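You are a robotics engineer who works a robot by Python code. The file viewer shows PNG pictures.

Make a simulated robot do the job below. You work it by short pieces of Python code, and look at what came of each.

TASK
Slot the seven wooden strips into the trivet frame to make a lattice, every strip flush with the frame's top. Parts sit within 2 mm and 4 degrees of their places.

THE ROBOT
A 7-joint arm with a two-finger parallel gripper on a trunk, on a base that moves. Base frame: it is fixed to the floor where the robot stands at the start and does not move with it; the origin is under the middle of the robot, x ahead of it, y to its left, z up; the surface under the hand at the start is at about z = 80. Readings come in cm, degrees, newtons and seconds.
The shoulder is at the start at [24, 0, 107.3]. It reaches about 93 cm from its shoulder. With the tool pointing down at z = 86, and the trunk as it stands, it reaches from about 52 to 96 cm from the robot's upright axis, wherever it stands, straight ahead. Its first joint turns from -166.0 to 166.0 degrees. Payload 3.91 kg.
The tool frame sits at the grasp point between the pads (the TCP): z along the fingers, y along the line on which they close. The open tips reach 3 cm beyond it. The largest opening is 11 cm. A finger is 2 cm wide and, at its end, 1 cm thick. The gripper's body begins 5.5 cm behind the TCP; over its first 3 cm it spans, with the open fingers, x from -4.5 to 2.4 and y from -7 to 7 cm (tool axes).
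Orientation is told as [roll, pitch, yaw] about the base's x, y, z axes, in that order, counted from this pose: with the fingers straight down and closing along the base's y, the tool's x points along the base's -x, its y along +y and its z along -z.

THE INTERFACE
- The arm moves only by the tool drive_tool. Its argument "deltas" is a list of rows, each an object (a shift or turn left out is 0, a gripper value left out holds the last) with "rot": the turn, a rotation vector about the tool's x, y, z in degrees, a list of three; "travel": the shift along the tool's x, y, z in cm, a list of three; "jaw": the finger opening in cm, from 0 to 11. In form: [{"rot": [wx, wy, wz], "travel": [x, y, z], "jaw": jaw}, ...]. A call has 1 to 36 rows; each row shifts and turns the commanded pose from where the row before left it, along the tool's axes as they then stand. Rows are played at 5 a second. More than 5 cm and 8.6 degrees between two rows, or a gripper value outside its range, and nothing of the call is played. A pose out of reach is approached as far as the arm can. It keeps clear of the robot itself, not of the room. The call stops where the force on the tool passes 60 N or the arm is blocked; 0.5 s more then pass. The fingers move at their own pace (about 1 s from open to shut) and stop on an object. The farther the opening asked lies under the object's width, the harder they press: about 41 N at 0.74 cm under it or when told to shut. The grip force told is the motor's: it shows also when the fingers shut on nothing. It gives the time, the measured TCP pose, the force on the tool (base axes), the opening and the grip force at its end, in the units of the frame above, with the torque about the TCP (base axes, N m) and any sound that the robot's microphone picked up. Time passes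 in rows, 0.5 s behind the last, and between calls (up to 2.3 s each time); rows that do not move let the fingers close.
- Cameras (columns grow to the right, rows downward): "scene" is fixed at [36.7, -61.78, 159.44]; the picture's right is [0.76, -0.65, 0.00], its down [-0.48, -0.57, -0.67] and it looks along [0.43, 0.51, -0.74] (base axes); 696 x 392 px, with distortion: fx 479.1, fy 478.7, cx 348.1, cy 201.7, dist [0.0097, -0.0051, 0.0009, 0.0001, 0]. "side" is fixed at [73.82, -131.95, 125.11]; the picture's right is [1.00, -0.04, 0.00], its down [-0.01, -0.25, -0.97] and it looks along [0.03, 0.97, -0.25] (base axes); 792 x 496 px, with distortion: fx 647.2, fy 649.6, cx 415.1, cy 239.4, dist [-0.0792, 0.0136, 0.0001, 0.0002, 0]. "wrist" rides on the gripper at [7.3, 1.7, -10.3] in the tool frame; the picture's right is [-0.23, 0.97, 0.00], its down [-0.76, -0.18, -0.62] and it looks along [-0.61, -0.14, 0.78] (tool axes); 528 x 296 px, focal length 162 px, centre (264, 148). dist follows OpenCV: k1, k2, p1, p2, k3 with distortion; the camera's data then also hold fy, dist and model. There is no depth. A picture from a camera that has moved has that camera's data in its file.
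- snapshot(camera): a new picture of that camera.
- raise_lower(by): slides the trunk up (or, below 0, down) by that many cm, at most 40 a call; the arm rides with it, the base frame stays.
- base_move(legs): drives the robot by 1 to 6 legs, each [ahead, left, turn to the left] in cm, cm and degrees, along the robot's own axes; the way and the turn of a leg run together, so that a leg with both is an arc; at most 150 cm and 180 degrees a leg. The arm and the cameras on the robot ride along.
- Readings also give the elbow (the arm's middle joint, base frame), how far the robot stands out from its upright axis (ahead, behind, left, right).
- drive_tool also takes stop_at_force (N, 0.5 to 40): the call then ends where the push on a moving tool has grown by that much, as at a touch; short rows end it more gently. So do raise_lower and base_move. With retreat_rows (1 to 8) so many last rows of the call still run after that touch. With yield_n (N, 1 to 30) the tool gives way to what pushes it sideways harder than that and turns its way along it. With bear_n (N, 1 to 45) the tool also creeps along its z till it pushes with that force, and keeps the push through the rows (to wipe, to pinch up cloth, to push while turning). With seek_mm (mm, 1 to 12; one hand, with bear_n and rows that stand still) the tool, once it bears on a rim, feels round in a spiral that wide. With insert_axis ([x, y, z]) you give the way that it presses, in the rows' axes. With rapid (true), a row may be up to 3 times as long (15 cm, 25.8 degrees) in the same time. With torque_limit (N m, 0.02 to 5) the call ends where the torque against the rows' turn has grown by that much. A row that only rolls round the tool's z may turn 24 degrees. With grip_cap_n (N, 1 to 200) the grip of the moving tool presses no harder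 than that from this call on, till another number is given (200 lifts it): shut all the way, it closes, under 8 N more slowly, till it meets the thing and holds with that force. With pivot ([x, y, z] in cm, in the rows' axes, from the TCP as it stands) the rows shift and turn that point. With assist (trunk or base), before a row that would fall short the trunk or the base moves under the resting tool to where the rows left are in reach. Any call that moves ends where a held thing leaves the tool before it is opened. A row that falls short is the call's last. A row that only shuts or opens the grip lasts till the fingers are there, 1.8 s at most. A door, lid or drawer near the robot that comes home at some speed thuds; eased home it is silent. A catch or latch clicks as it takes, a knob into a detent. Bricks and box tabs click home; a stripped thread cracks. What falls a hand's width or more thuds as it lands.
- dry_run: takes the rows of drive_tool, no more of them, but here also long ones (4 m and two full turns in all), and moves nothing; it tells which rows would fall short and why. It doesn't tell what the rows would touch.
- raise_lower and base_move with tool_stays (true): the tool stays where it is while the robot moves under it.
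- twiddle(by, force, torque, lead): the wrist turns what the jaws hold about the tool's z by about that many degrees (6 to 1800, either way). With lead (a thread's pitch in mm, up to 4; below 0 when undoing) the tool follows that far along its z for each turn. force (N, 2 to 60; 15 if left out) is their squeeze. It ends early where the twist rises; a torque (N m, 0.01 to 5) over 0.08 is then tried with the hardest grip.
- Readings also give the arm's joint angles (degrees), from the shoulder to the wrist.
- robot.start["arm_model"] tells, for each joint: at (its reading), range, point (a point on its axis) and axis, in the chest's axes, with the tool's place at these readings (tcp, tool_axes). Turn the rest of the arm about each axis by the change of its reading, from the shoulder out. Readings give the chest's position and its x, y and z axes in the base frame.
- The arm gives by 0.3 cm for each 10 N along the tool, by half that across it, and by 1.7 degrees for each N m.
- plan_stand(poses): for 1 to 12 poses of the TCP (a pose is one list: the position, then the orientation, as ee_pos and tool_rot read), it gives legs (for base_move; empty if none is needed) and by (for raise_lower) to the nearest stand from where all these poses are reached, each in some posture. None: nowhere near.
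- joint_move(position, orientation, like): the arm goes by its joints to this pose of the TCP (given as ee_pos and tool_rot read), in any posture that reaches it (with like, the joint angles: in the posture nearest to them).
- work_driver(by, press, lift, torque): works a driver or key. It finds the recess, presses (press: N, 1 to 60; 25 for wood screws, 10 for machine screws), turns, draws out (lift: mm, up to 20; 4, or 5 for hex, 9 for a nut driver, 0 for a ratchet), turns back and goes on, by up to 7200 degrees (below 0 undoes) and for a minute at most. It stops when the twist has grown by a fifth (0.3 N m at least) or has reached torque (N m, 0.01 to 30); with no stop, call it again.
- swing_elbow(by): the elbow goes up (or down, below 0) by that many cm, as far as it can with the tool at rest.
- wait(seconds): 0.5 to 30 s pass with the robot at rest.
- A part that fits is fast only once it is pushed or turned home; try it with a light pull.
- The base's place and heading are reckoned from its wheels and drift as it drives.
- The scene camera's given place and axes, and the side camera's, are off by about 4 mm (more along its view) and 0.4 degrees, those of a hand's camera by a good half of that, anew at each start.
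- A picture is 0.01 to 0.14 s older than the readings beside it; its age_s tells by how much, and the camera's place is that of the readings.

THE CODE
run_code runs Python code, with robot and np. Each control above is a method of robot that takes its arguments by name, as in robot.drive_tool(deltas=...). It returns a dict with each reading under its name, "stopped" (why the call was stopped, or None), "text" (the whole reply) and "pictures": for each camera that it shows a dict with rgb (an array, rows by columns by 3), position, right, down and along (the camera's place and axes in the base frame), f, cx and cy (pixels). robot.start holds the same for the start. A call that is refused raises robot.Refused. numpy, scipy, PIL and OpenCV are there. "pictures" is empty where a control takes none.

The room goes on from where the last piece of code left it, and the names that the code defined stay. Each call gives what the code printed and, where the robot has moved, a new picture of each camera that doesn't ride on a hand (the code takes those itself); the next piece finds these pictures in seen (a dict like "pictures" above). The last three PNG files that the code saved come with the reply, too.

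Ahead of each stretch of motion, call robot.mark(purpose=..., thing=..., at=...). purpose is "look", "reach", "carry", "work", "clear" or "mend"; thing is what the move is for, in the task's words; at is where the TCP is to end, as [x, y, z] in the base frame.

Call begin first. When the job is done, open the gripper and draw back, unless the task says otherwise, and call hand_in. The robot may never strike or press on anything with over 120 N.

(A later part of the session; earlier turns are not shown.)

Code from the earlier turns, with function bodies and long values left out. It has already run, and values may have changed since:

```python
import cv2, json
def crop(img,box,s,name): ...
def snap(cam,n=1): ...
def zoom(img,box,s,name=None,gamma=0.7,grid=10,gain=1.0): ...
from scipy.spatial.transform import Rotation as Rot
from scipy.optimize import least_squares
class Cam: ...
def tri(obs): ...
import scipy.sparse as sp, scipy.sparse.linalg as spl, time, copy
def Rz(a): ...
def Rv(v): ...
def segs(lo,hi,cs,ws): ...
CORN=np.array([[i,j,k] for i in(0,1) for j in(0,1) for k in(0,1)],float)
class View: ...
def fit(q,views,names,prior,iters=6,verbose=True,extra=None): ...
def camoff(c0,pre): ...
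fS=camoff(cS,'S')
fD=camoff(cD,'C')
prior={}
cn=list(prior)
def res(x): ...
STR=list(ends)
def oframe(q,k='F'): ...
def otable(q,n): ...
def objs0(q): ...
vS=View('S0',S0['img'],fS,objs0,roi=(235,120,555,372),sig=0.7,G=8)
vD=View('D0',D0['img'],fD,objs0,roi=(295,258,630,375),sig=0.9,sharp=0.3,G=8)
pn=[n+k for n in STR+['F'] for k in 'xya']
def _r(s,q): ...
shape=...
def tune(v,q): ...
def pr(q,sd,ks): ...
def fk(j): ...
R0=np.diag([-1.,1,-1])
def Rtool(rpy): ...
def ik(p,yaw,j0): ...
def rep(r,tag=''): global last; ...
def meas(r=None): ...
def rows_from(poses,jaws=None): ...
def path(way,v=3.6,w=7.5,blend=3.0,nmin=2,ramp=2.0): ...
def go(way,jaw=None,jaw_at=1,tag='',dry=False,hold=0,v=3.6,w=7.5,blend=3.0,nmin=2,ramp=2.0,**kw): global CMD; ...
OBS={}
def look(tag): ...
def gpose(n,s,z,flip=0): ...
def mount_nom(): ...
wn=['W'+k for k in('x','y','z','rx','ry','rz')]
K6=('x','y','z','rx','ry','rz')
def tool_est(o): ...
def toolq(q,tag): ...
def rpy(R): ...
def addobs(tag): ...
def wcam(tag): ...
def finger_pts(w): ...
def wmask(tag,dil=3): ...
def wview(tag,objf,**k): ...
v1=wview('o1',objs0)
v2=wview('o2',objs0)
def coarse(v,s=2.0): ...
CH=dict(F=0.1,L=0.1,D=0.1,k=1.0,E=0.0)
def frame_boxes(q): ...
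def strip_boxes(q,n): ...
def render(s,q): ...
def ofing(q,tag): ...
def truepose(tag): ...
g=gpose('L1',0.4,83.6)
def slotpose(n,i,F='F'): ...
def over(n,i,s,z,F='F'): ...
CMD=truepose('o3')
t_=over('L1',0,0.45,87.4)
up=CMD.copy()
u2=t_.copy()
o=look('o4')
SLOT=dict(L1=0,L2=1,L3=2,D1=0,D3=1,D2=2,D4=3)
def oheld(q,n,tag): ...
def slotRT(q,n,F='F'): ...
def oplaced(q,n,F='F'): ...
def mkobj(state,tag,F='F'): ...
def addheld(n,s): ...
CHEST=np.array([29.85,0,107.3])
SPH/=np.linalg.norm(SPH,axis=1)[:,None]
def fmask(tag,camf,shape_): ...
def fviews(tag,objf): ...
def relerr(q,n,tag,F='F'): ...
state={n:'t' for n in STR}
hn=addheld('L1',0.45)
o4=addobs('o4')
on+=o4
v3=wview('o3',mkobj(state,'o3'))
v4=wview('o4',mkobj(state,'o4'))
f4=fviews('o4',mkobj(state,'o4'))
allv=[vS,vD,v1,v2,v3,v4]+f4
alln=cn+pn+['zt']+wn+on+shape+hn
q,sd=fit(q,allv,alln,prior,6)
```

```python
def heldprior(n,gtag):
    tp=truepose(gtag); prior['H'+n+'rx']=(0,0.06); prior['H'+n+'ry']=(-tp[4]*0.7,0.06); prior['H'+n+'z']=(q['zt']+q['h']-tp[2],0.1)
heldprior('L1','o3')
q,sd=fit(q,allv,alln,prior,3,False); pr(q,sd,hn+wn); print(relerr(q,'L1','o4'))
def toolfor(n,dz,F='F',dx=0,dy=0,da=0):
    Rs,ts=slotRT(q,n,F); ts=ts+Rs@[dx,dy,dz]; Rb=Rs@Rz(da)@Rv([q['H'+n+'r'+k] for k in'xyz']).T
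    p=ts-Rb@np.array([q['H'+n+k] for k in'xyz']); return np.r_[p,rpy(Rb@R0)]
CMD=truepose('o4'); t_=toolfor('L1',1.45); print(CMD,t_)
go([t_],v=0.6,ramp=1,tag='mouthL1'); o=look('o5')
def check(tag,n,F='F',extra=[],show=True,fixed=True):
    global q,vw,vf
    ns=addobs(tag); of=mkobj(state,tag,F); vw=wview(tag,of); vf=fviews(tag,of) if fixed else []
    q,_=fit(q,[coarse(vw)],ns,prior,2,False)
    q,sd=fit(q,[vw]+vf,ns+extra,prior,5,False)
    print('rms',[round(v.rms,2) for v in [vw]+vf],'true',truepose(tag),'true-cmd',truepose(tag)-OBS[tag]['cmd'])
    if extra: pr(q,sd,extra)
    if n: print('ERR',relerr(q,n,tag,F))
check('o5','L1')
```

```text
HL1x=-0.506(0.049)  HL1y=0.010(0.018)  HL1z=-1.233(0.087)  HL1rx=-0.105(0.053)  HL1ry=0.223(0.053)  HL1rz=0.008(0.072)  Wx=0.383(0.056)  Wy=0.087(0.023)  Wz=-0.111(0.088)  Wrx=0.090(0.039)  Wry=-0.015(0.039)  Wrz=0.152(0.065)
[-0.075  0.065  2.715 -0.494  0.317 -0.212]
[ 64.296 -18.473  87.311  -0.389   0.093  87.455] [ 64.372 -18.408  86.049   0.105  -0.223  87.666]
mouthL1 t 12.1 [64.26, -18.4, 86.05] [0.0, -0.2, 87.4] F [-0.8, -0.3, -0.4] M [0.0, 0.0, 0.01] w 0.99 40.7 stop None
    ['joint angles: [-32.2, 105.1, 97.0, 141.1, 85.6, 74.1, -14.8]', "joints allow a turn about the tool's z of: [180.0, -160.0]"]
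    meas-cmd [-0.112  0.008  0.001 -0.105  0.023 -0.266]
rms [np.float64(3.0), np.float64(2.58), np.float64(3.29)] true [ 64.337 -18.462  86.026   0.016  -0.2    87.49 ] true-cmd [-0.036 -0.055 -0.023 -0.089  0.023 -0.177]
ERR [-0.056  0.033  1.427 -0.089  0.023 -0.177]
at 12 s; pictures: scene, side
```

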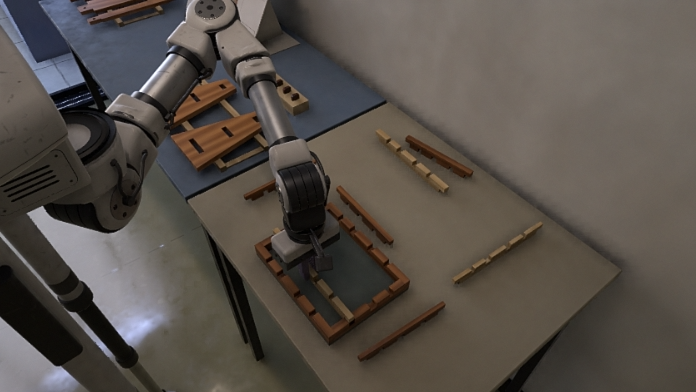

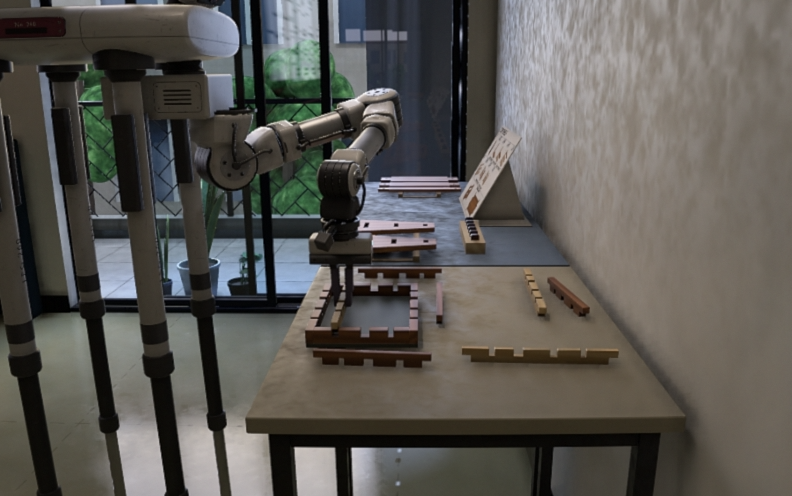

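```python
def seq(poses,tag='',jaws=None,**kw):
    global CMD
    P_=np.array([CMD]+list(poses)); r=robot.drive_tool(deltas=rows_from(P_,None if jaws is None else [None]+list(jaws)),**kw); CMD=P_[-1].copy(); rep(r,tag); print('    meas-cmd',meas()-CMD); return r
CMD=truepose('o5')
seq([toolfor('L1',z) for z in(1.35,1.15,0.9,0.6,0.3,0.05,-0.1)],'insL1',stop_at_force=6)
o=look('o6'); check('o6','L1')
zoom(o['W']['img'],(0,0,528,296),2.5,'a.png',grid=20)
zoom(o['D']['img'],(290,250,460,375),6,'b.png'); zoom(o['S']['img'],(230,170,430,360),5,'c.png')
```

```text
insL1 t 13.7 [64.3, -18.46, 84.71] [0.3, -0.4, 87.8] F [1.5, -0.8, 2.3] M [-0.15, -0.04, -0.1] w 0.99 41.3 stop None
    ['joint angles: [-31.5, 104.3, 99.5, 140.7, 87.7, 73.4, -15.5]', "joints allow a turn about the tool's z of: [180.0, -160.0]"]
    meas-cmd [-0.072 -0.052  0.211  0.195 -0.177  0.134]
rms [np.float64(2.99), np.float64(2.58), np.float64(3.23)] true [ 64.366 -18.432  84.68    0.272  -0.473  87.819] true-cmd [-0.007 -0.025  0.181  0.166 -0.251  0.153]
ERR [-0.02   0.008  0.078  0.167 -0.25   0.154]
at 14 s; pictures: scene, side, a.png, b.png, c.png
```

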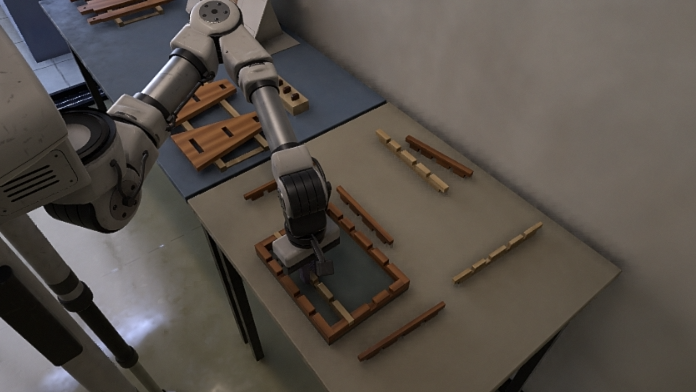

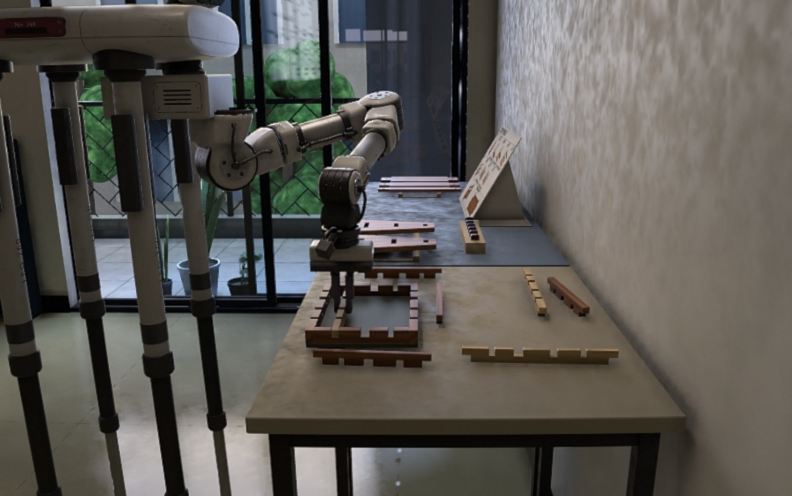

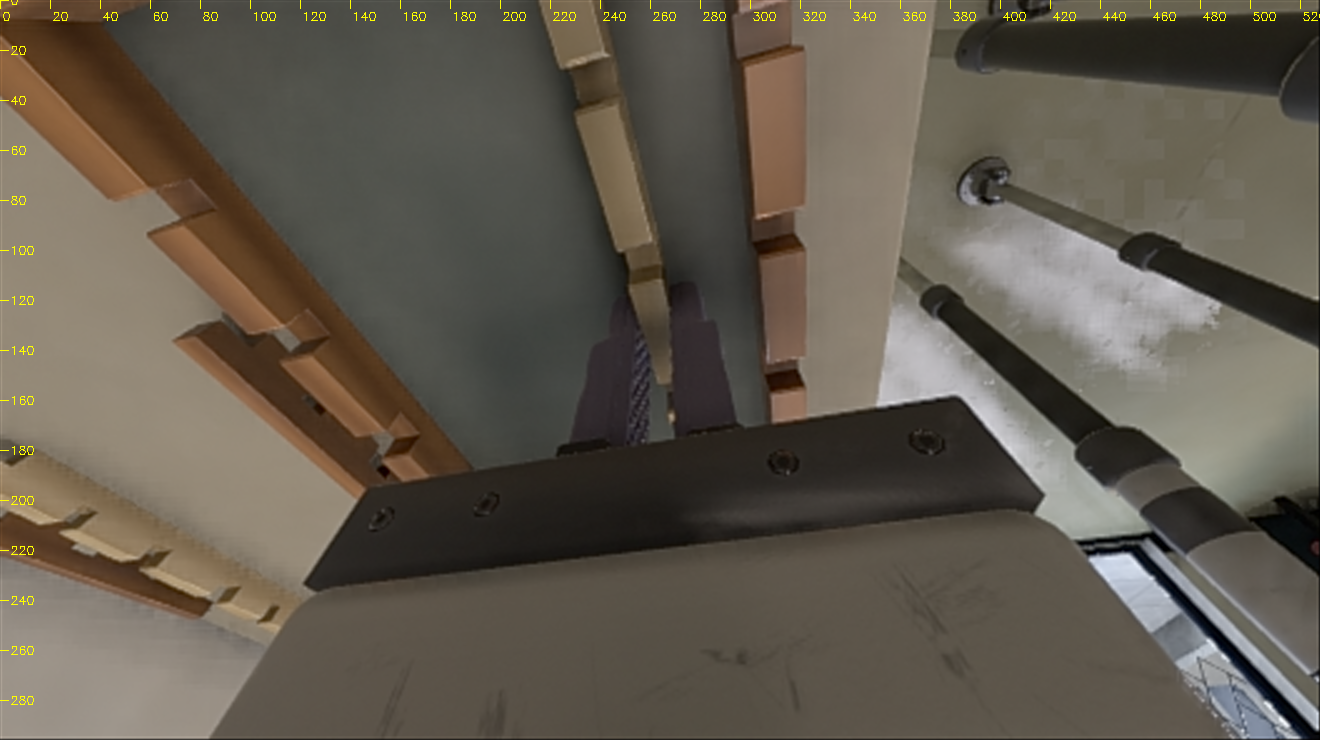

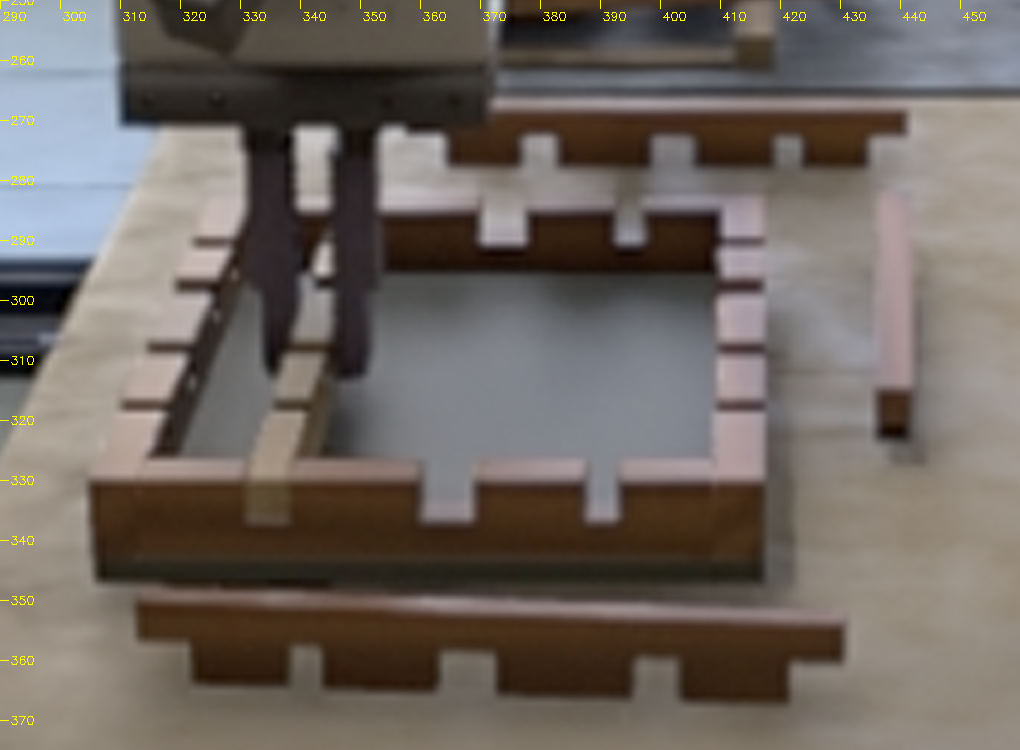

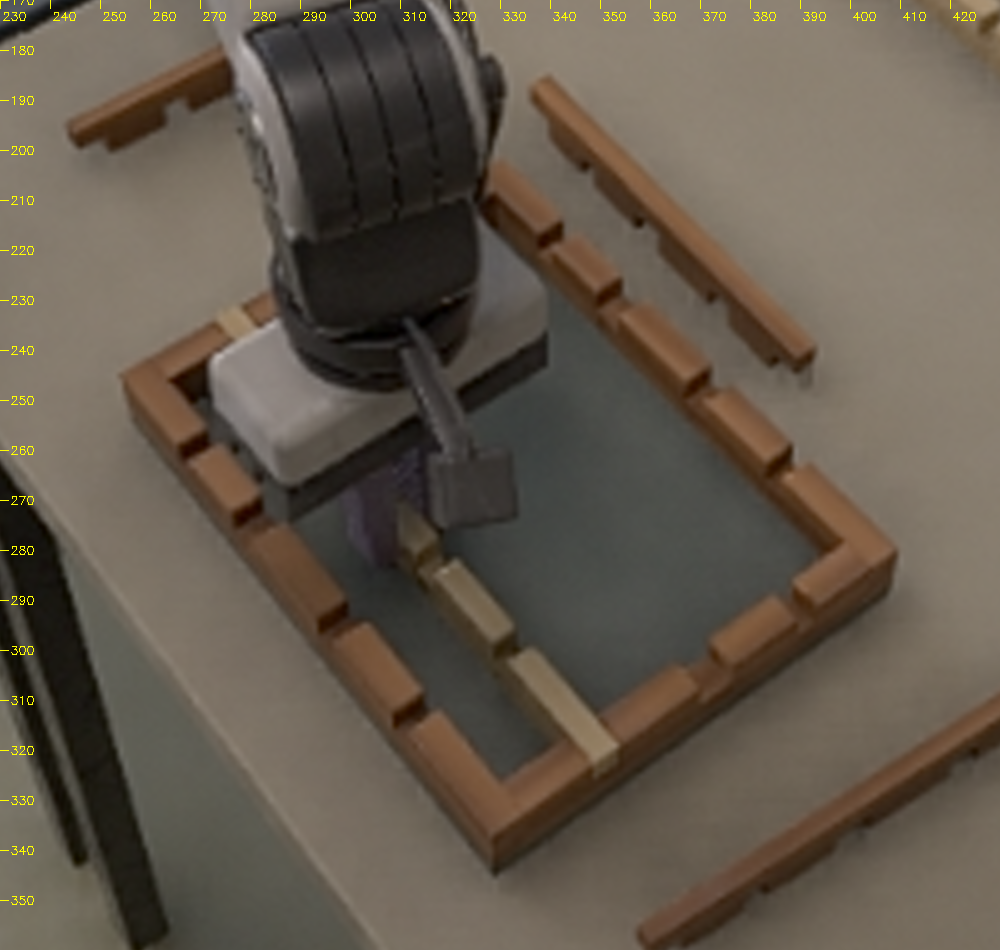

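```python
def L3_(p): return [round(float(x),2) for x in p[:3]]
robot.mark(purpose='work',thing='medium light wooden strip',at=L3_(toolfor('L1',0)))
seq([toolfor('L1',z) for z in(-0.22,-0.32)],'pressL1')
o=look('o7'); check('o7','L1')
```

```text
pressL1 t 14.3 [64.3, -18.44, 84.66] [0.2, -0.2, 87.7] F [1.2, -3.7, 8.2] M [-0.1, -0.02, -0.08] w 0.99 40.9 stop None
    ['joint angles: [-31.7, 104.2, 99.6, 140.8, 87.9, 73.2, -15.4]', "joints allow a turn about the tool's z of: [180.0, -160.0]"]
    meas-cmd [-0.072 -0.032  0.381  0.095  0.023  0.034]
rms [np.float64(3.03), np.float64(2.57), np.float64(3.24)] true [ 64.354 -18.412  84.622   0.248  -0.215  87.778] true-cmd [-0.018 -0.004  0.343  0.142  0.008  0.111]
ERR [-0.005  0.02   0.023  0.142  0.008  0.112]
at 14 s; pictures: scene, side
```

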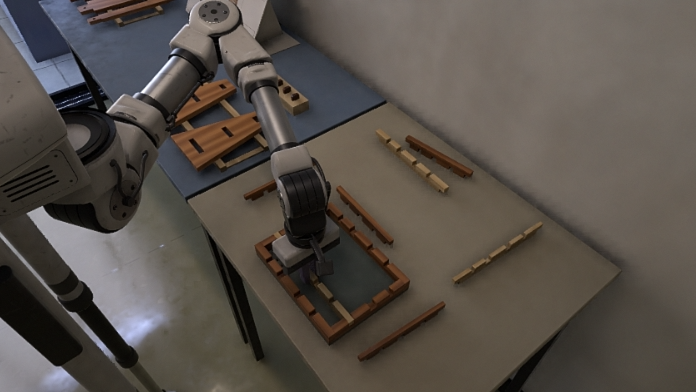

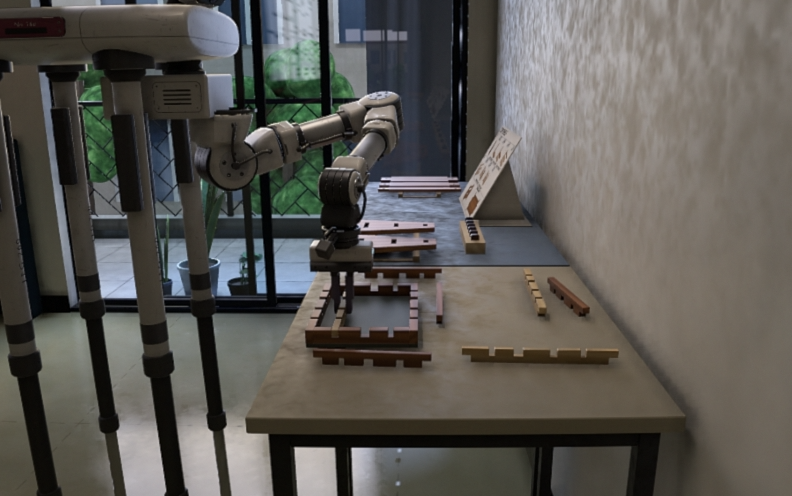

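```python
up=CMD.copy(); up[2]=90.3; up[3:5]=0
robot.mark(purpose='clear',thing='medium light wooden strip',at=L3_(up))
rep(robot.drive_tool(deltas=[dict(jaw=2.9)]),'open')
state['L1']='p'
if last['ee_pos'][2]-CMD[2]>0.2: print('restarts from measured'); CMD[2]=last['ee_pos'][2]
g=gpose('L2',0.45,83.6); u2=g.copy(); u2[2]=90.3
go([up,u2,g],dry=True)
if last['width']>2.5:
    robot.mark(purpose='reach',thing='thick light wooden strip',at=L3_(g))
    go([up,u2,g],tag='atL2',v=3.2,ramp=3.0); o=look('o8'); check('o8',None)
    zoom(o['W']['img'],(0,0,528,296),2.5,'a.png',grid=20)
```

```text
open t 15.5 [64.28, -18.44, 84.66] [0.2, -0.2, 87.6] F [-0.7, -0.1, 0.3] M [0.02, 0.04, 0.0] w 2.9 0.0 stop None
    ['mean force: [0.18, -0.42, 0.27]', 'joint angles: [-31.6, 104.2, 99.5, 140.9, 87.9, 73.3, -15.4]', "joints allow a turn about the tool's z of: [180.0, -160.0]"]
restarts from measured
16 every row is in reach
atL2 t 19.7 [102.26, -6.6, 83.05] [0.2, -0.1, 86.0] F [0.1, 0.3, -0.1] M [0.0, 0.02, -0.01] w 2.9 0.0 stop None
    ['joint angles: [-28.3, 93.7, 101.3, 70.1, 82.5, 80.9, 53.0]', "joints allow a turn about the tool's z of: [110.0, -230.0]"]
    meas-cmd [-0.268  0.274 -0.55   0.2   -0.1    0.409]
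Traceback (most recent call last):
  File "code19", line 11, in <module>
    go([up,u2,g],tag='atL2',v=3.2,ramp=3.0); o=look('o8'); check('o8',None)
                                                           ~~~~~^^^^^^^^^^^
  File "code16", line 15, in check
    q,sd=fit(q,[vw]+vf,ns+extra,prior,5,False)
         ~~~^^^^^^^^^^^^^^^^^^^^^^^^^^^^^^^^^^
  File "code5", line 154, in fit
    i,h_,g_=v.lin(q,names); H[np.ix_(i,i)]+=h_; g[i]+=g_
            ~~~~~^^^^^^^^^
  File "code5", line 130, in lin
    Jc=J[:,:,c].T; B=AW@Jc; Hs=Hs+Jc.T@(Jc*wt[:,None])-B.T@lu.solve(B); g=g+Jc.T@(wt*r[:,c])
       ~^^^^^^^
IndexError: too many indices for array: array is 1-dimensional, but 3 were indexed
at 20 s; pictures: scene, side
```

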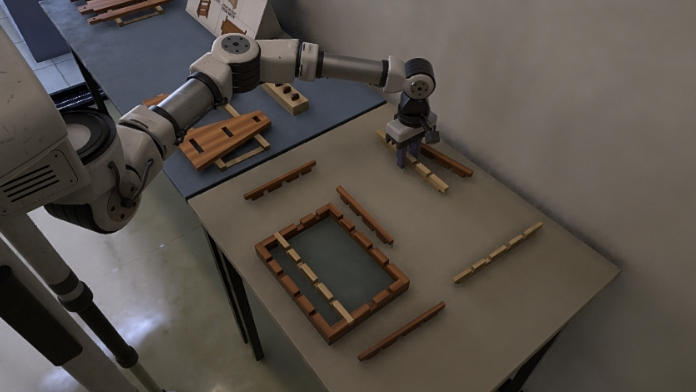

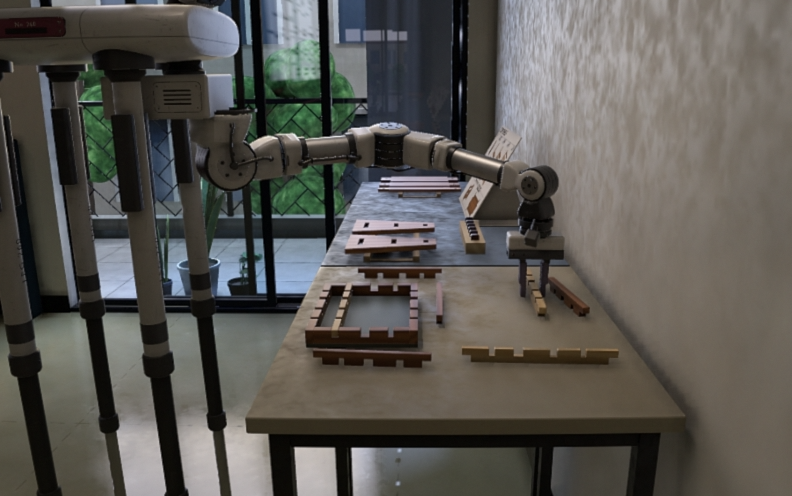

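```python
check('o8',None,fixed=False)
def T6(p): T=np.eye(4); T[:3,:3]=Rtool(p[3:]); T[:3,3]=p[:3]; return T
def p6(T,ref=0): e=rpy(T[:3,:3]); e[2]=(e[2]-ref+180)%360-180+ref; return np.r_[T[:3,3],e]
c7=OBS['o7']['cmd'].copy(); c7[2]=84.66
chain=[(OBS['o1']['m'],'o2'),([94.509,-4.685,90.48,-0.076,0.089,100.863],'o3'),([94.539,-4.546,83.628,0.196,-0.188,100.824],'o4'),([64.296,-18.473,87.311,-0.389,0.093,87.455],'o5'),([64.337,-18.462,86.026,0.016,-0.2,87.49],'o6'),(OBS['o6']['cmd'],'o7'),(c7,'o8')]
T=T6(truepose('o1')); prev='o1'; print(truepose('o1'))
for a,t in chain:
    D=np.linalg.inv(T6(np.array(a)))@T6(OBS[t]['cmd']); T=T@D
    print(t,'true-chain',truepose(t)-p6(T,90),' true-restart',truepose(t)-p6(T6(truepose(prev))@D,90),'meas-true',OBS[t]['m']-truepose(t)); prev=t
zoom(o['W']['img'],(0,0,528,296),2.5,'a.png',grid=20); zoom(o['D']['img'],(490,240,600,330),9,'b.png')
```

```text
rms [np.float64(2.46)] true [102.393  -6.567  83.002   0.222   0.001  86.147] true-cmd [-0.136  0.307 -0.598  0.222  0.001  0.556]
[ 75.379  21.962 111.851  -0.09    0.069  -0.125]
o2 true-chain [ 0.129 -0.055 -0.011 -0.22   0.093  0.084]  true-restart [ 0.129 -0.055 -0.011 -0.22   0.093  0.084] meas-true [ 0.036 -0.052 -0.039  0.035 -0.068  0.048]
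o3 true-chain [ 0.142 -0.001  0.024  0.059 -0.171  0.235]  true-restart [-0.015  0.061  0.035  0.28  -0.264  0.151] meas-true [-0.086 -0.004 -0.014 -0.02  -0.016  0.054]
o4 true-chain [ 0.163 -0.102 -0.065 -0.315 -0.069 -0.016]  true-restart [-0.042  0.033 -0.098 -0.412  0.084 -0.251] meas-true [-0.086  0.073 -0.001  0.089  0.007 -0.055]
o5 true-chain [ 0.135 -0.155 -0.088 -0.404 -0.045 -0.191]  true-restart [-0.036 -0.055 -0.023 -0.089  0.023 -0.177] meas-true [-0.077  0.062  0.024 -0.016 -0.    -0.09 ]
o6 true-chain [ 0.139 -0.179  0.093 -0.239 -0.294 -0.038]  true-restart [-0.006 -0.024  0.181  0.166 -0.251  0.153] meas-true [-0.066 -0.028  0.03   0.028  0.073 -0.019]
o7 true-chain [ 0.129 -0.159  0.255 -0.263 -0.036 -0.079]  true-restart [-0.011  0.02   0.162 -0.024  0.258 -0.042] meas-true [-0.054 -0.028  0.038 -0.048  0.015 -0.078]
o8 true-chain [ 0.059  0.025 -0.029 -0.181 -0.057  0.363]  true-restart [-0.092  0.237 -0.465  0.08  -0.012  0.444] meas-true [-0.133 -0.033  0.048 -0.022 -0.101 -0.147]
at 20 s; pictures: a.png, b.png
```

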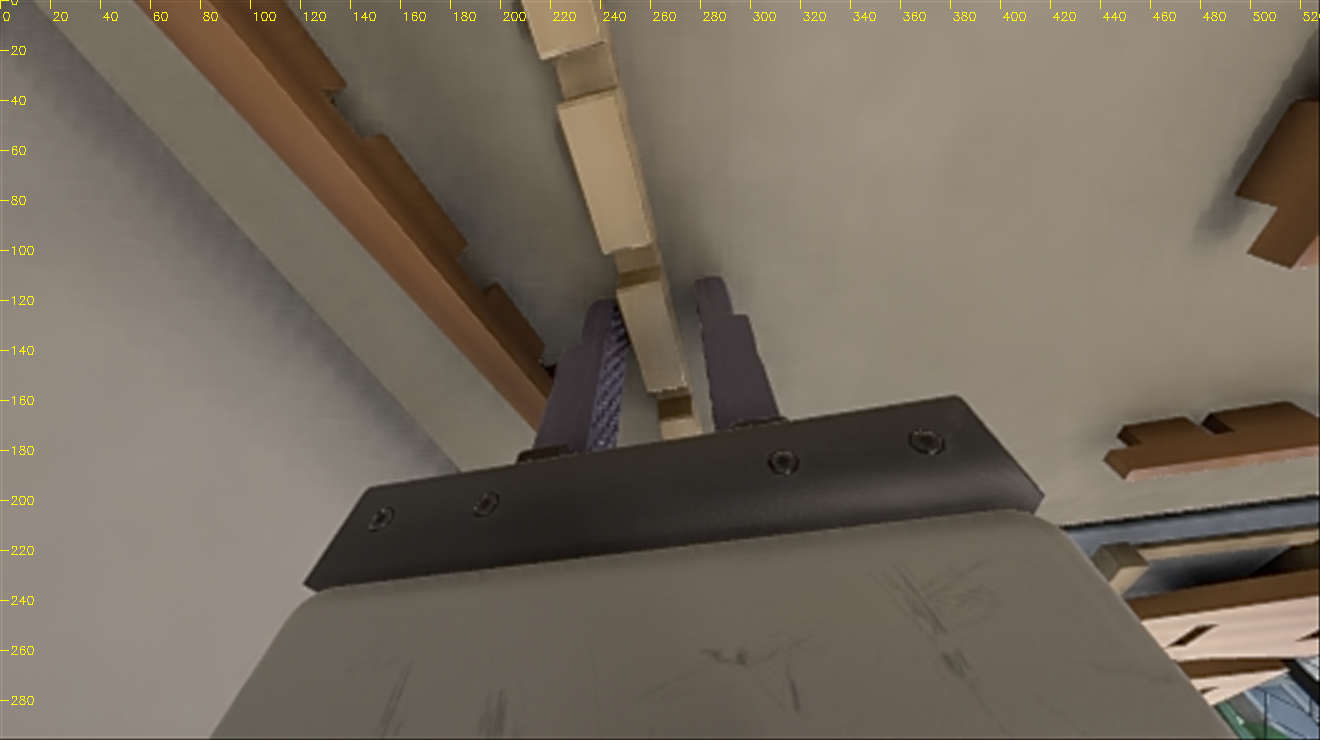

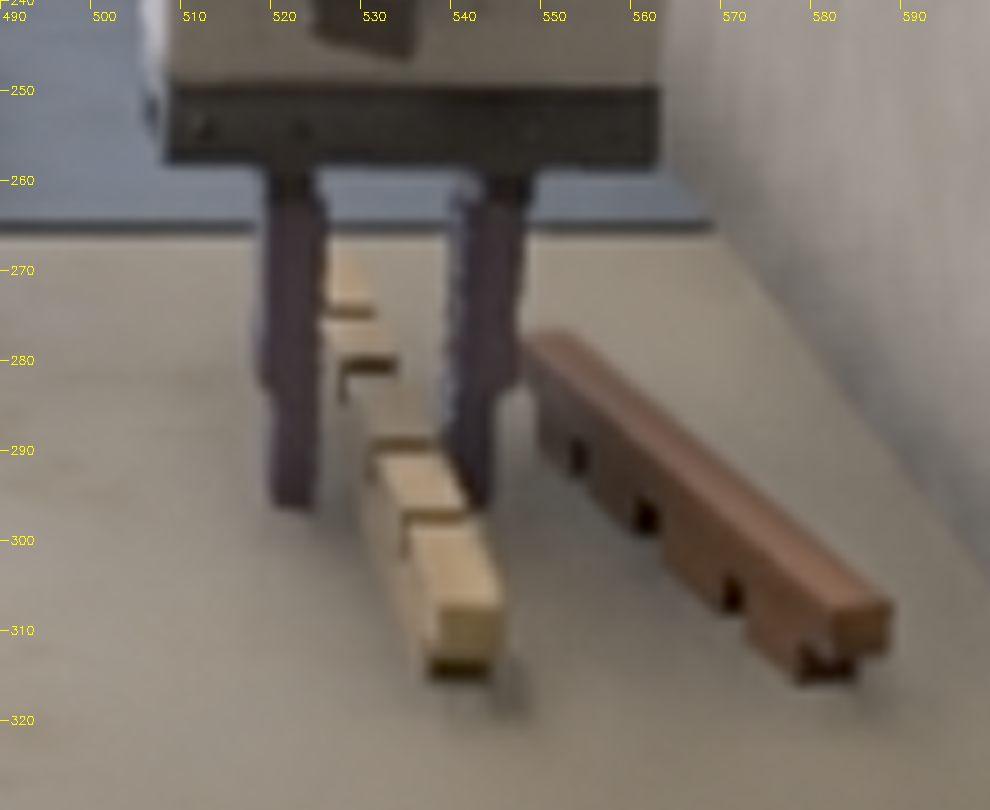

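```python
T=T6(truepose('o1')); Ts={'o1':T}
for a,t in chain: T=T@np.linalg.inv(T6(np.array(a)))@T6(OBS[t]['cmd']); Ts[t]=T
def G_(x): G=np.eye(4); G[:3,:3]=Rv(x[3:]); c=np.array([80,-10,88.]); G[:3,3]=c-G[:3,:3]@c+x[:3]; return G
def res(x): return np.concatenate([(truepose(t)-p6(G_(x)@Ts[t],90))/[.05,.05,.05,.2,.2,.2] for t in('o1','o2','o3','o4','o5','o8')])
r_=least_squares(res,np.zeros(6)); print(r_.x); print(r_.fun.reshape(-1,6)*[.05,.05,.05,.2,.2,.2])
CMD=p6(G_(r_.x)@Ts['o8'],90); print(CMD)
g=gpose('L2',0.6,83.6)
seq([g,g],'gripL2',jaws=[None,0.0]); o=look('o9')
state['L2']='h'; hn2=addheld('L2',0.6); addobs('o9'); heldprior('L2','o9'); check('o9',None,extra=hn2); heldprior('L2','o9')
```

```text
[ 0.121 -0.053 -0.035  0.019 -0.124  0.132]
[[ 0.004  0.072  0.034 -0.019  0.124 -0.133]
 [ 0.026 -0.035 -0.009 -0.095  0.089 -0.048]
 [ 0.024  0.018  0.026  0.184 -0.175  0.103]
 [ 0.021 -0.013  0.007 -0.192 -0.045 -0.148]
 [-0.01  -0.067 -0.016 -0.282 -0.021 -0.324]
 [-0.065  0.025 -0.043 -0.06  -0.029  0.231]]
[102.457  -6.592  83.045   0.281   0.031  85.916]
gripL2 t 20.5 [102.49, -6.61, 83.53] [0.2, -0.1, 85.6] F [-1.1, 0.1, 0.3] M [0.0, 0.0, -0.02] w 1.26 41.2 stop None
    ['joint angles: [-28.2, 94.1, 100.9, 69.9, 82.3, 81.4, 53.6]', "joints allow a turn about the tool's z of: [110.0, -230.0]"]
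    meas-cmd [-0.05   0.114 -0.07   0.2   -0.1    0.009]
rms [np.float64(2.57), np.float64(2.63), np.float64(3.37)] true [102.495  -6.666  83.576   0.212  -0.016  85.589] true-cmd [-0.045  0.058 -0.024  0.212 -0.016 -0.002]
HL2x=-0.634(0.002)  HL2y=-0.014(0.004)  HL2z=-1.234(0.009)  HL2rx=-0.017(0.053)  HL2ry=0.136(0.051)  HL2rz=0.093(0.035)
at 21 s; pictures: scene, side
```

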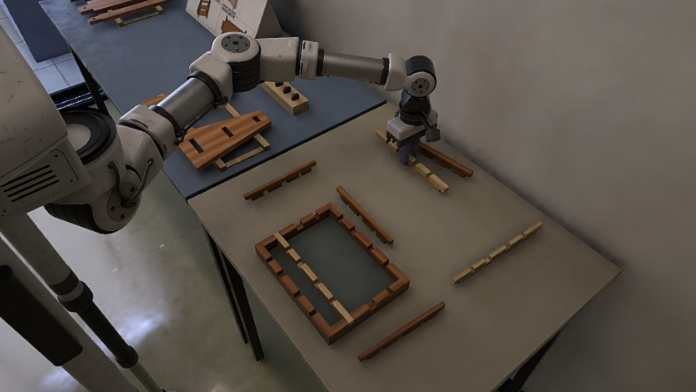

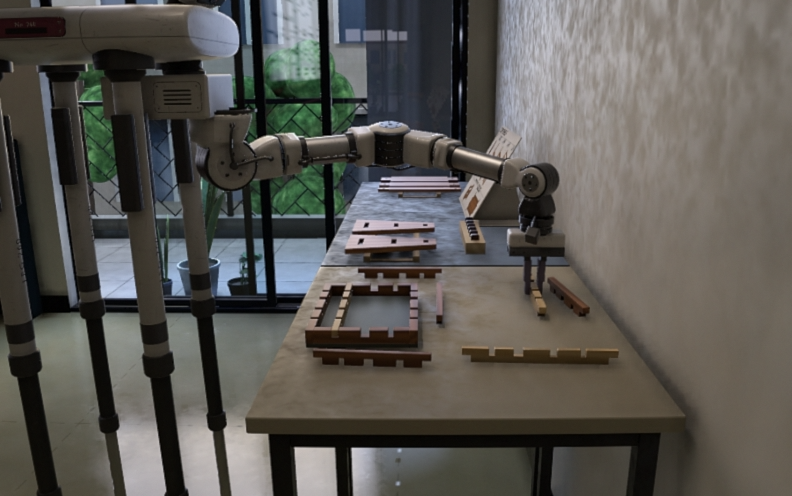

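```python
FN=['Fx','Fy','Fa']
def PN(n): return ['P'+n+k for k in K6]
qq,sd=fit(q,vf,FN+PN('L1'),prior,4,False); print([round(qq[k]-q[k],3) for k in FN]); pr(qq,sd,PN('L1'))
for k in PN('L1'): q[k]=qq[k]
def carry(n,dz=1.55,zc=90.3,mid=[],slow=(2.9,2.4,1.95),off=np.zeros(6),dry=False,F='F'):
    global CMD
    up=CMD.copy(); up[2]=zc; t_=toolfor(n,slow[0]+0.6,F)+off; u2=t_.copy(); u2[2]=zc
    P_=list(path([CMD,up]+mid+[u2,t_],v=3.2,ramp=2.5))+[toolfor(n,z,F)+off for z in list(slow)+[dz]]
    rows=rows_from(np.array(P_)); d=robot.dry_run(deltas=rows)['text']; print(len(rows),d)
    if dry or 'every row' not in d: return
    robot.mark(purpose='carry',thing=NAME[n],at=L3_(toolfor(n,0,F)))
    seq(P_[1:],'carry'+n)
NAME=dict(L1='medium light wooden strip',L2='thick light wooden strip',L3='thin light wooden strip',D1='first thin dark wooden strip',D2='medium dark wooden strip',D3='thick dark wooden strip',D4='second thin dark wooden strip')
if max(abs(qq[k]-q[k]) for k in FN)<0.05:
    carry('L2'); o=look('o10'); check('o10','L2')
    qq,_=fit(q,[vw]+vf,['o10'+k for k in K6]+hn2,prior,4,False); print(relerr(qq,'L2','o10'))
    zoom(o['W']['img'],(0,0,528,296),2.5,'a.png',grid=20)
```

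```text
[np.float64(-0.0), np.float64(0.004), np.float64(0.012)]
PL1x=-0.002(0.010)  PL1y=0.040(0.004)  PL1z=0.032(0.006)  PL1rx=-0.335(0.290)  PL1ry=-0.120(0.036)  PL1rz=-0.005(0.025)
20 every row is in reach
carryL2 t 24.9 [69.21, -18.53, 86.15] [-0.1, -0.4, 87.6] F [-0.3, 0.7, -0.3] M [-0.01, 0.0, 0.01] w 1.26 41.3 stop None
    ['joint angles: [-33.5, 104.4, 97.5, 133.9, 84.6, 75.1, -6.4]', "joints allow a turn about the tool's z of: [170.0, -170.0]"]
    meas-cmd [-0.135 -0.05   0.    -0.117 -0.264  0.018]
rms [np.float64(3.17), np.float64(2.6), np.float64(3.35)] true [ 69.261 -18.481  86.147  -0.18   -0.247  87.644] true-cmd [-0.083 -0.001 -0.003 -0.197 -0.111  0.063]
ERR [-0.002  0.078  1.546 -0.197 -0.11   0.062]
[-0.009  0.082  1.58  -0.191 -0.165  0.118]
at 25 s; pictures: scene, side, a.png
```

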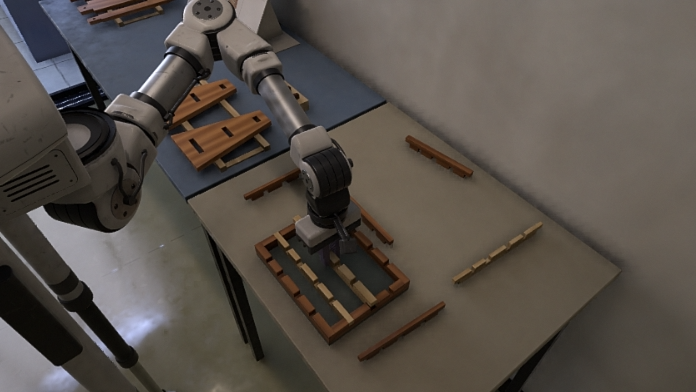

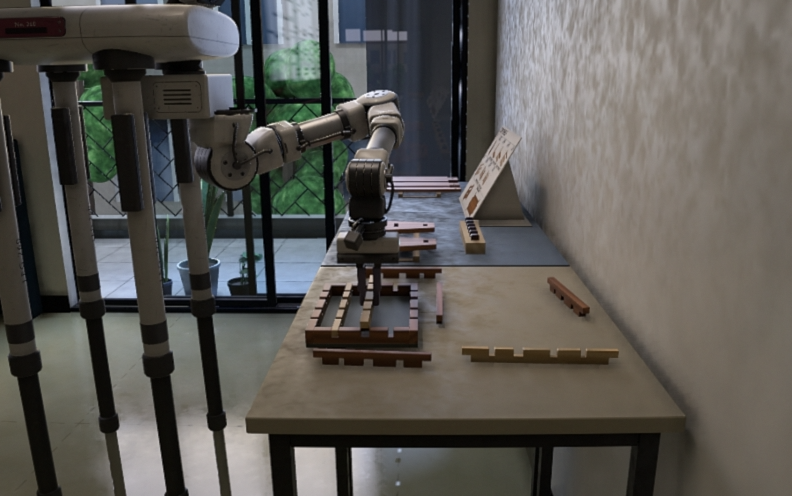

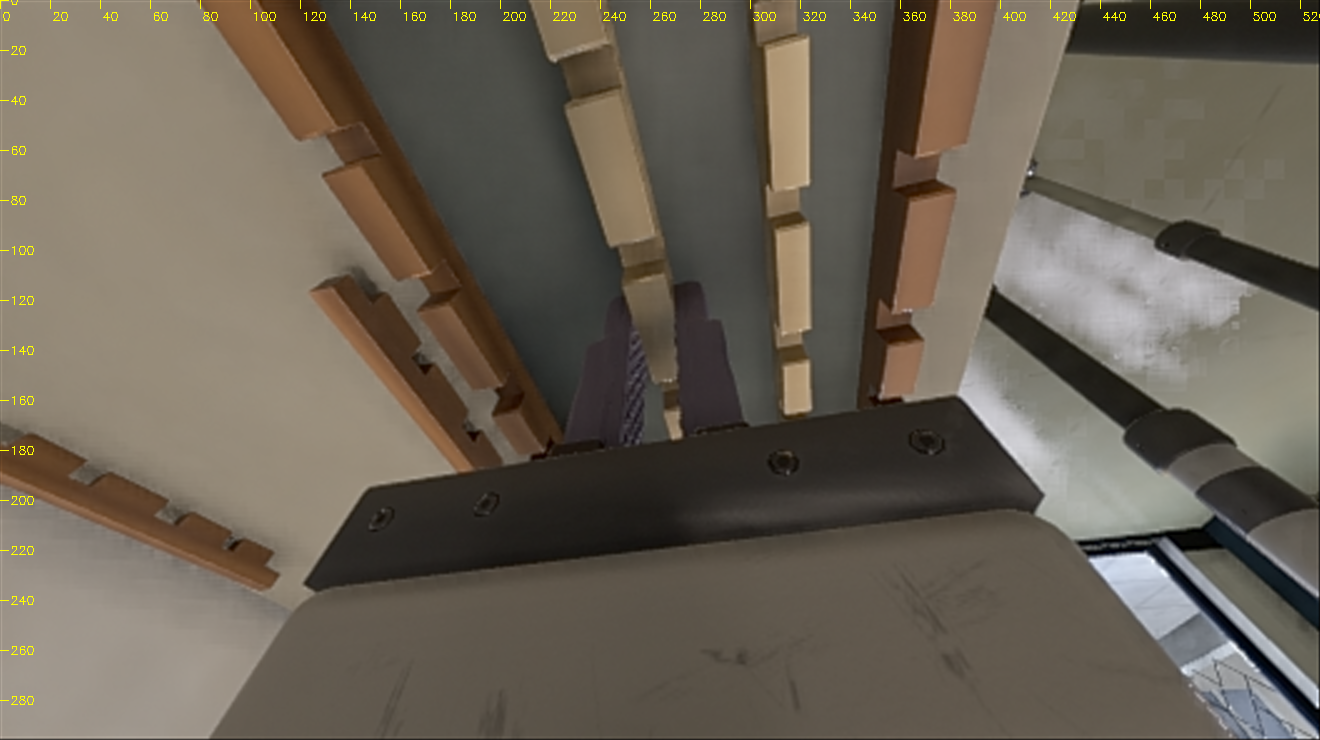

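```python
def insert(n,tag,zs,gp=1.0,gr=0.5,stop=14,F='F'):
    global OFF
    e=truepose(tag)-OBS[tag]['cmd']; OFF=-np.r_[e[:2]*gp,0,0,e[4:]*gr]; print('OFF',OFF)
    return seq([toolfor(n,z,F)+OFF for z in zs],'ins'+n,stop_at_force=stop)
insert('L2','o10',(1.42,1.2,0.95,0.65,0.35,0.05,-0.15,-0.3))
o=look('o11'); check('o11','L2')
zoom(o['D']['img'],(290,250,460,375),6,'b.png'); zoom(o['S']['img'],(230,170,430,360),5,'c.png')
```

```text
OFF [ 0.083  0.001 -0.    -0.     0.055 -0.031]
insL2 t 26.8 [69.29, -18.3, 84.54] [0.0, -0.1, 87.6] F [-0.2, 1.3, 5.7] M [0.02, 0.01, 0.02] w 1.26 41.1 stop None
    ['joint angles: [-33.1, 103.1, 100.0, 133.5, 87.0, 73.9, -6.5]', "joints allow a turn about the tool's z of: [170.0, -170.0]"]
    meas-cmd [-0.138  0.179  0.24  -0.017 -0.019  0.049]
rms [np.float64(3.14), np.float64(2.63), np.float64(3.3)] true [ 69.359 -18.414  84.531   0.013  -0.038  87.601] true-cmd [-0.069  0.065  0.231 -0.004  0.043  0.051]
ERR [ 0.064 -0.012 -0.068 -0.004  0.099  0.019]
at 27 s; pictures: scene, side, b.png, c.png
```

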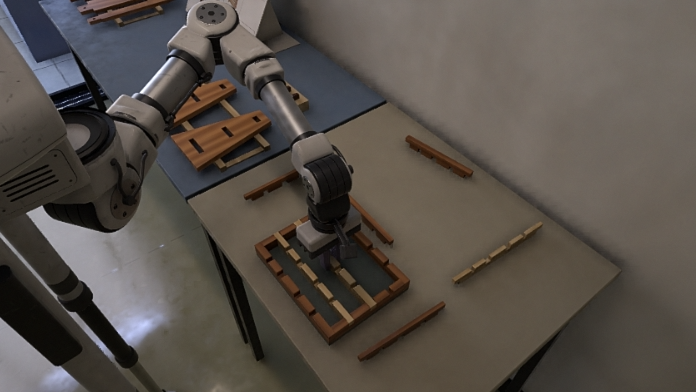

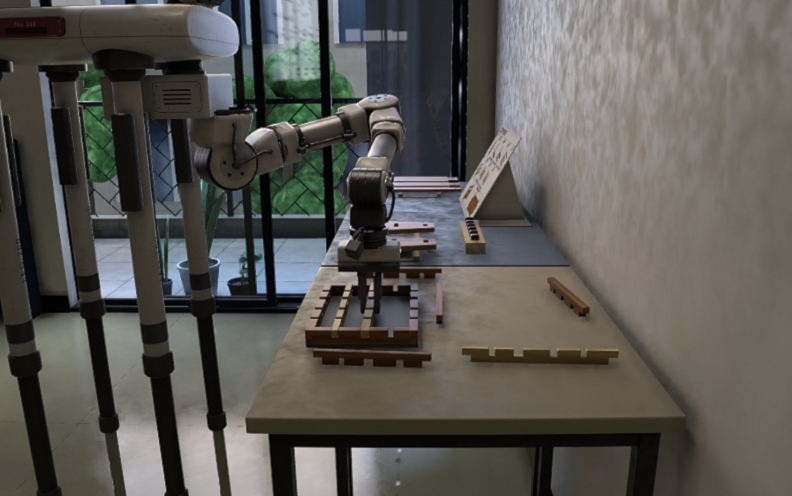

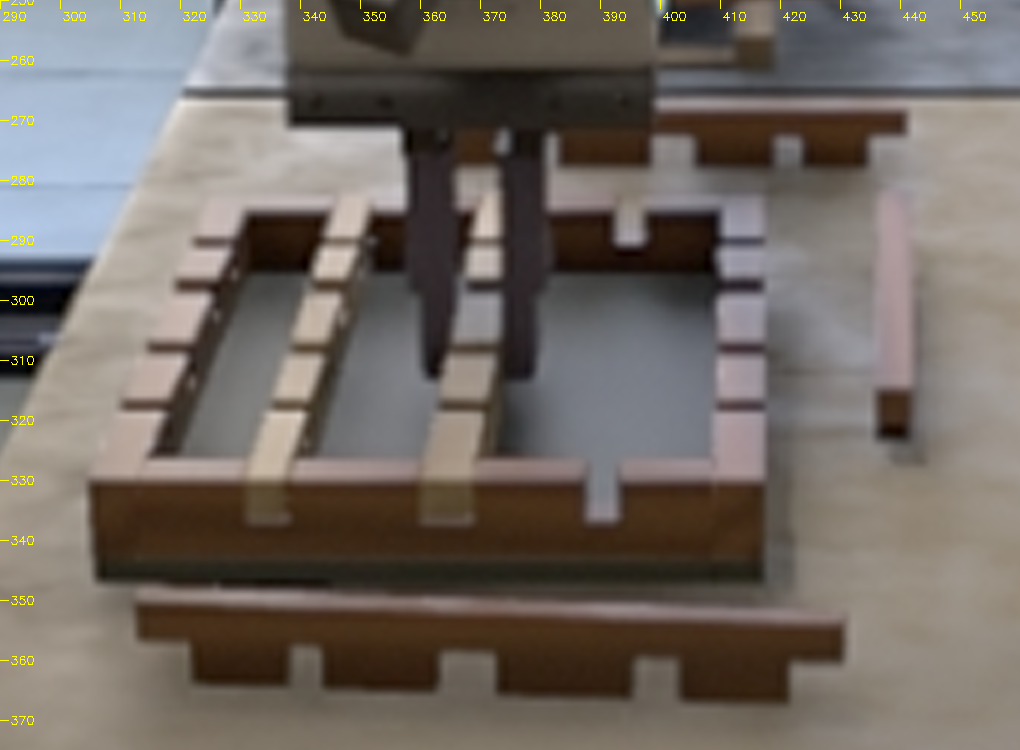

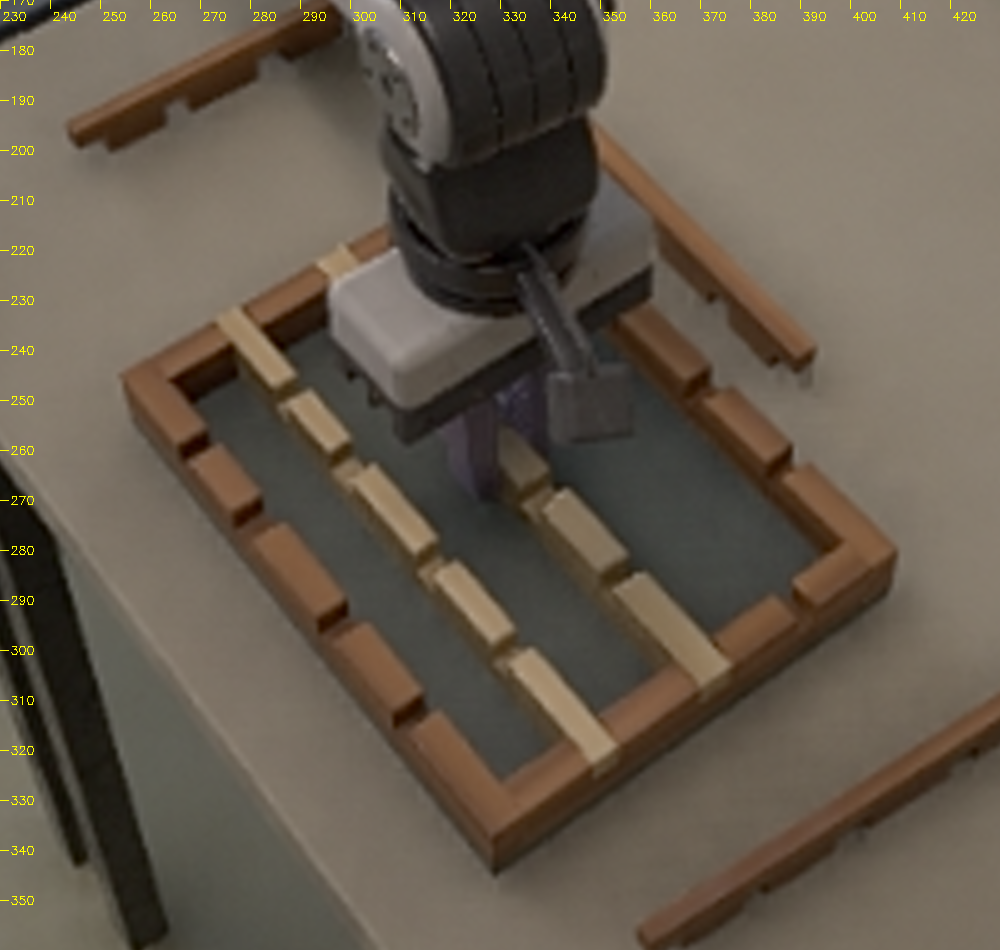

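```python
def placedfit(n,tag,others=[],F='F'):
    st=dict(state); st[n]='p'; of=mkobj(st,tag,F); a=wview(tag,of); b=fviews(tag,of); out=[]
    ns=PN(n)+sum([PN(m) for m in others],[])
    for vs,ex in(([a],[tag+k for k in K6]),(b,[F+k for k in'xya']),([a]+b,[tag+k for k in K6]+[F+k for k in'xya'])):
        qq,sd=fit(q,vs,ns+ex,prior,5,False); print([v.name for v in vs],'dF',[round(qq[F+k]-q[F+k],3) for k in'xya'])
        for m in [n]+others: print('   ',m,np.array([qq[k] for k in PN(m)]))
    return qq
qq=placedfit('L2','o11',['L1'])
```

```text
['Wo11'] dF [np.float64(0.0), np.float64(0.0), np.float64(0.0)]
    L2 [-0.015 -0.014  0.046 -0.267  0.365 -0.046]
    L1 [ 0.002  0.025 -0.002 -0.007 -0.193 -0.006]
['So11', 'Do11'] dF [np.float64(-0.002), np.float64(0.004), np.float64(0.025)]
    L2 [-0.009  0.013  0.033 -0.186 -0.105  0.13 ]
    L1 [-0.001  0.036  0.034 -0.193 -0.126 -0.021]
['Wo11', 'So11', 'Do11'] dF [np.float64(-0.003), np.float64(0.008), np.float64(-0.018)]
    L2 [-0.014 -0.009  0.039 -0.347 -0.103  0.066]
    L1 [-0.003  0.024  0.012 -0.048 -0.102  0.02 ]
at 27 s; pictures: none, as the robot has not moved
```

```python
for k in PN('L1')+PN('L2'): q[k]=qq[k]
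def nextgrasp(prev,n,s,jaw_open,jaw,tag,zc=90.3,zg=83.6,mid=[]):
    up=CMD.copy(); up[2]=zc; up[3:5]=0; g=gpose(n,s,zg); u2=g.copy(); u2[2]=zc
    d=robot.dry_run(deltas=rows_from(path([CMD,up]+mid+[u2,g],v=3.2,ramp=3.0)))['text']; print(d)
    if 'every row' not in d: return False
    robot.mark(purpose='clear',thing=NAME[prev],at=L3_(up))
    rep(robot.drive_tool(deltas=[dict(jaw=jaw_open)]),'open'); state[prev]='p'
    if last['width']<jaw_open-0.3: return False
    robot.mark(purpose='reach',thing=NAME[n],at=L3_(g))
    go([up]+mid+[u2,g],jaw=jaw if abs(jaw-jaw_open)>0.29 else None,jaw_at=5,tag='at'+n,v=3.2,ramp=3.0)
    e=meas()-CMD; e[5]=(e[5]+180)%360-180
    if last['stopped'] or np.abs(e[:3]).max()>0.25 or np.abs(e[3:]).max()>0.8 or np.abs(last['force']).max()>3: return False
    grip(n,s,tag); return True
def HN(n): return ['H'+n+k for k in K6]
def grip(n,s,tag):
    global o
    rep(robot.drive_tool(deltas=[dict(jaw=0.0)]),'grip'); o=look(tag)
    state[n]='h'; addheld(n,s); addobs(tag); heldprior(n,tag); check(tag,None,extra=HN(n)); heldprior(n,tag)
print(nextgrasp('L2','L3',0.55,2.6,2.6,'o12'))
zoom(o['W']['img'],(0,0,528,296),2.5,'a.png',grid=20)
```

```text
every row is in reach
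open t 28.0 [69.29, -18.3, 84.54] [0.0, -0.1, 87.6] F [0.0, -0.6, -1.3] M [-0.03, 0.02, -0.02] w 2.61 0.0 stop None
    ['mean force: [-0.14, -0.09, -0.1]', 'joint angles: [-33.1, 103.2, 99.9, 133.6, 86.9, 73.9, -6.5]', "joints allow a turn about the tool's z of: [170.0, -170.0]"]
atL3 t 32.0 [96.27, -37.91, 83.59] [0.2, 0.2, 174.4] F [0.7, -0.1, -0.7] M [0.02, -0.03, 0.04] w 2.61 0.0 stop None
    ['joint angles: [9.4, 95.3, 107.5, 51.5, 74.8, 79.6, -53.1]', "joints allow a turn about the tool's z of: [220.0, -120.0]"]
    meas-cmd [-0.049 -0.011 -0.01   0.2    0.2   -0.029]
grip t 32.9 [96.26, -37.92, 83.6] [0.2, 0.2, 174.4] F [1.2, -0.3, 1.2] M [-0.03, -0.01, 0.03] w 0.68 40.8 stop None
    ['mean force: [0.1, -0.14, -0.08]', 'joint angles: [9.4, 95.3, 107.5, 51.5, 74.8, 79.6, -53.2]', "joints allow a turn about the tool's z of: [220.0, -120.0]"]
rms [np.float64(3.41), np.float64(2.59), np.float64(3.55)] true [ 96.261 -37.955  83.616   0.202   0.189 174.28 ] true-cmd [-0.058 -0.056  0.016  0.202  0.189 -0.149]
HL3x=-0.595(0.006)  HL3y=-0.024(0.006)  HL3z=-1.234(0.021)  HL3rx=0.092(0.056)  HL3ry=-0.149(0.046)  HL3rz=0.074(0.049)
True
at 33 s; pictures: scene, side, a.png
```

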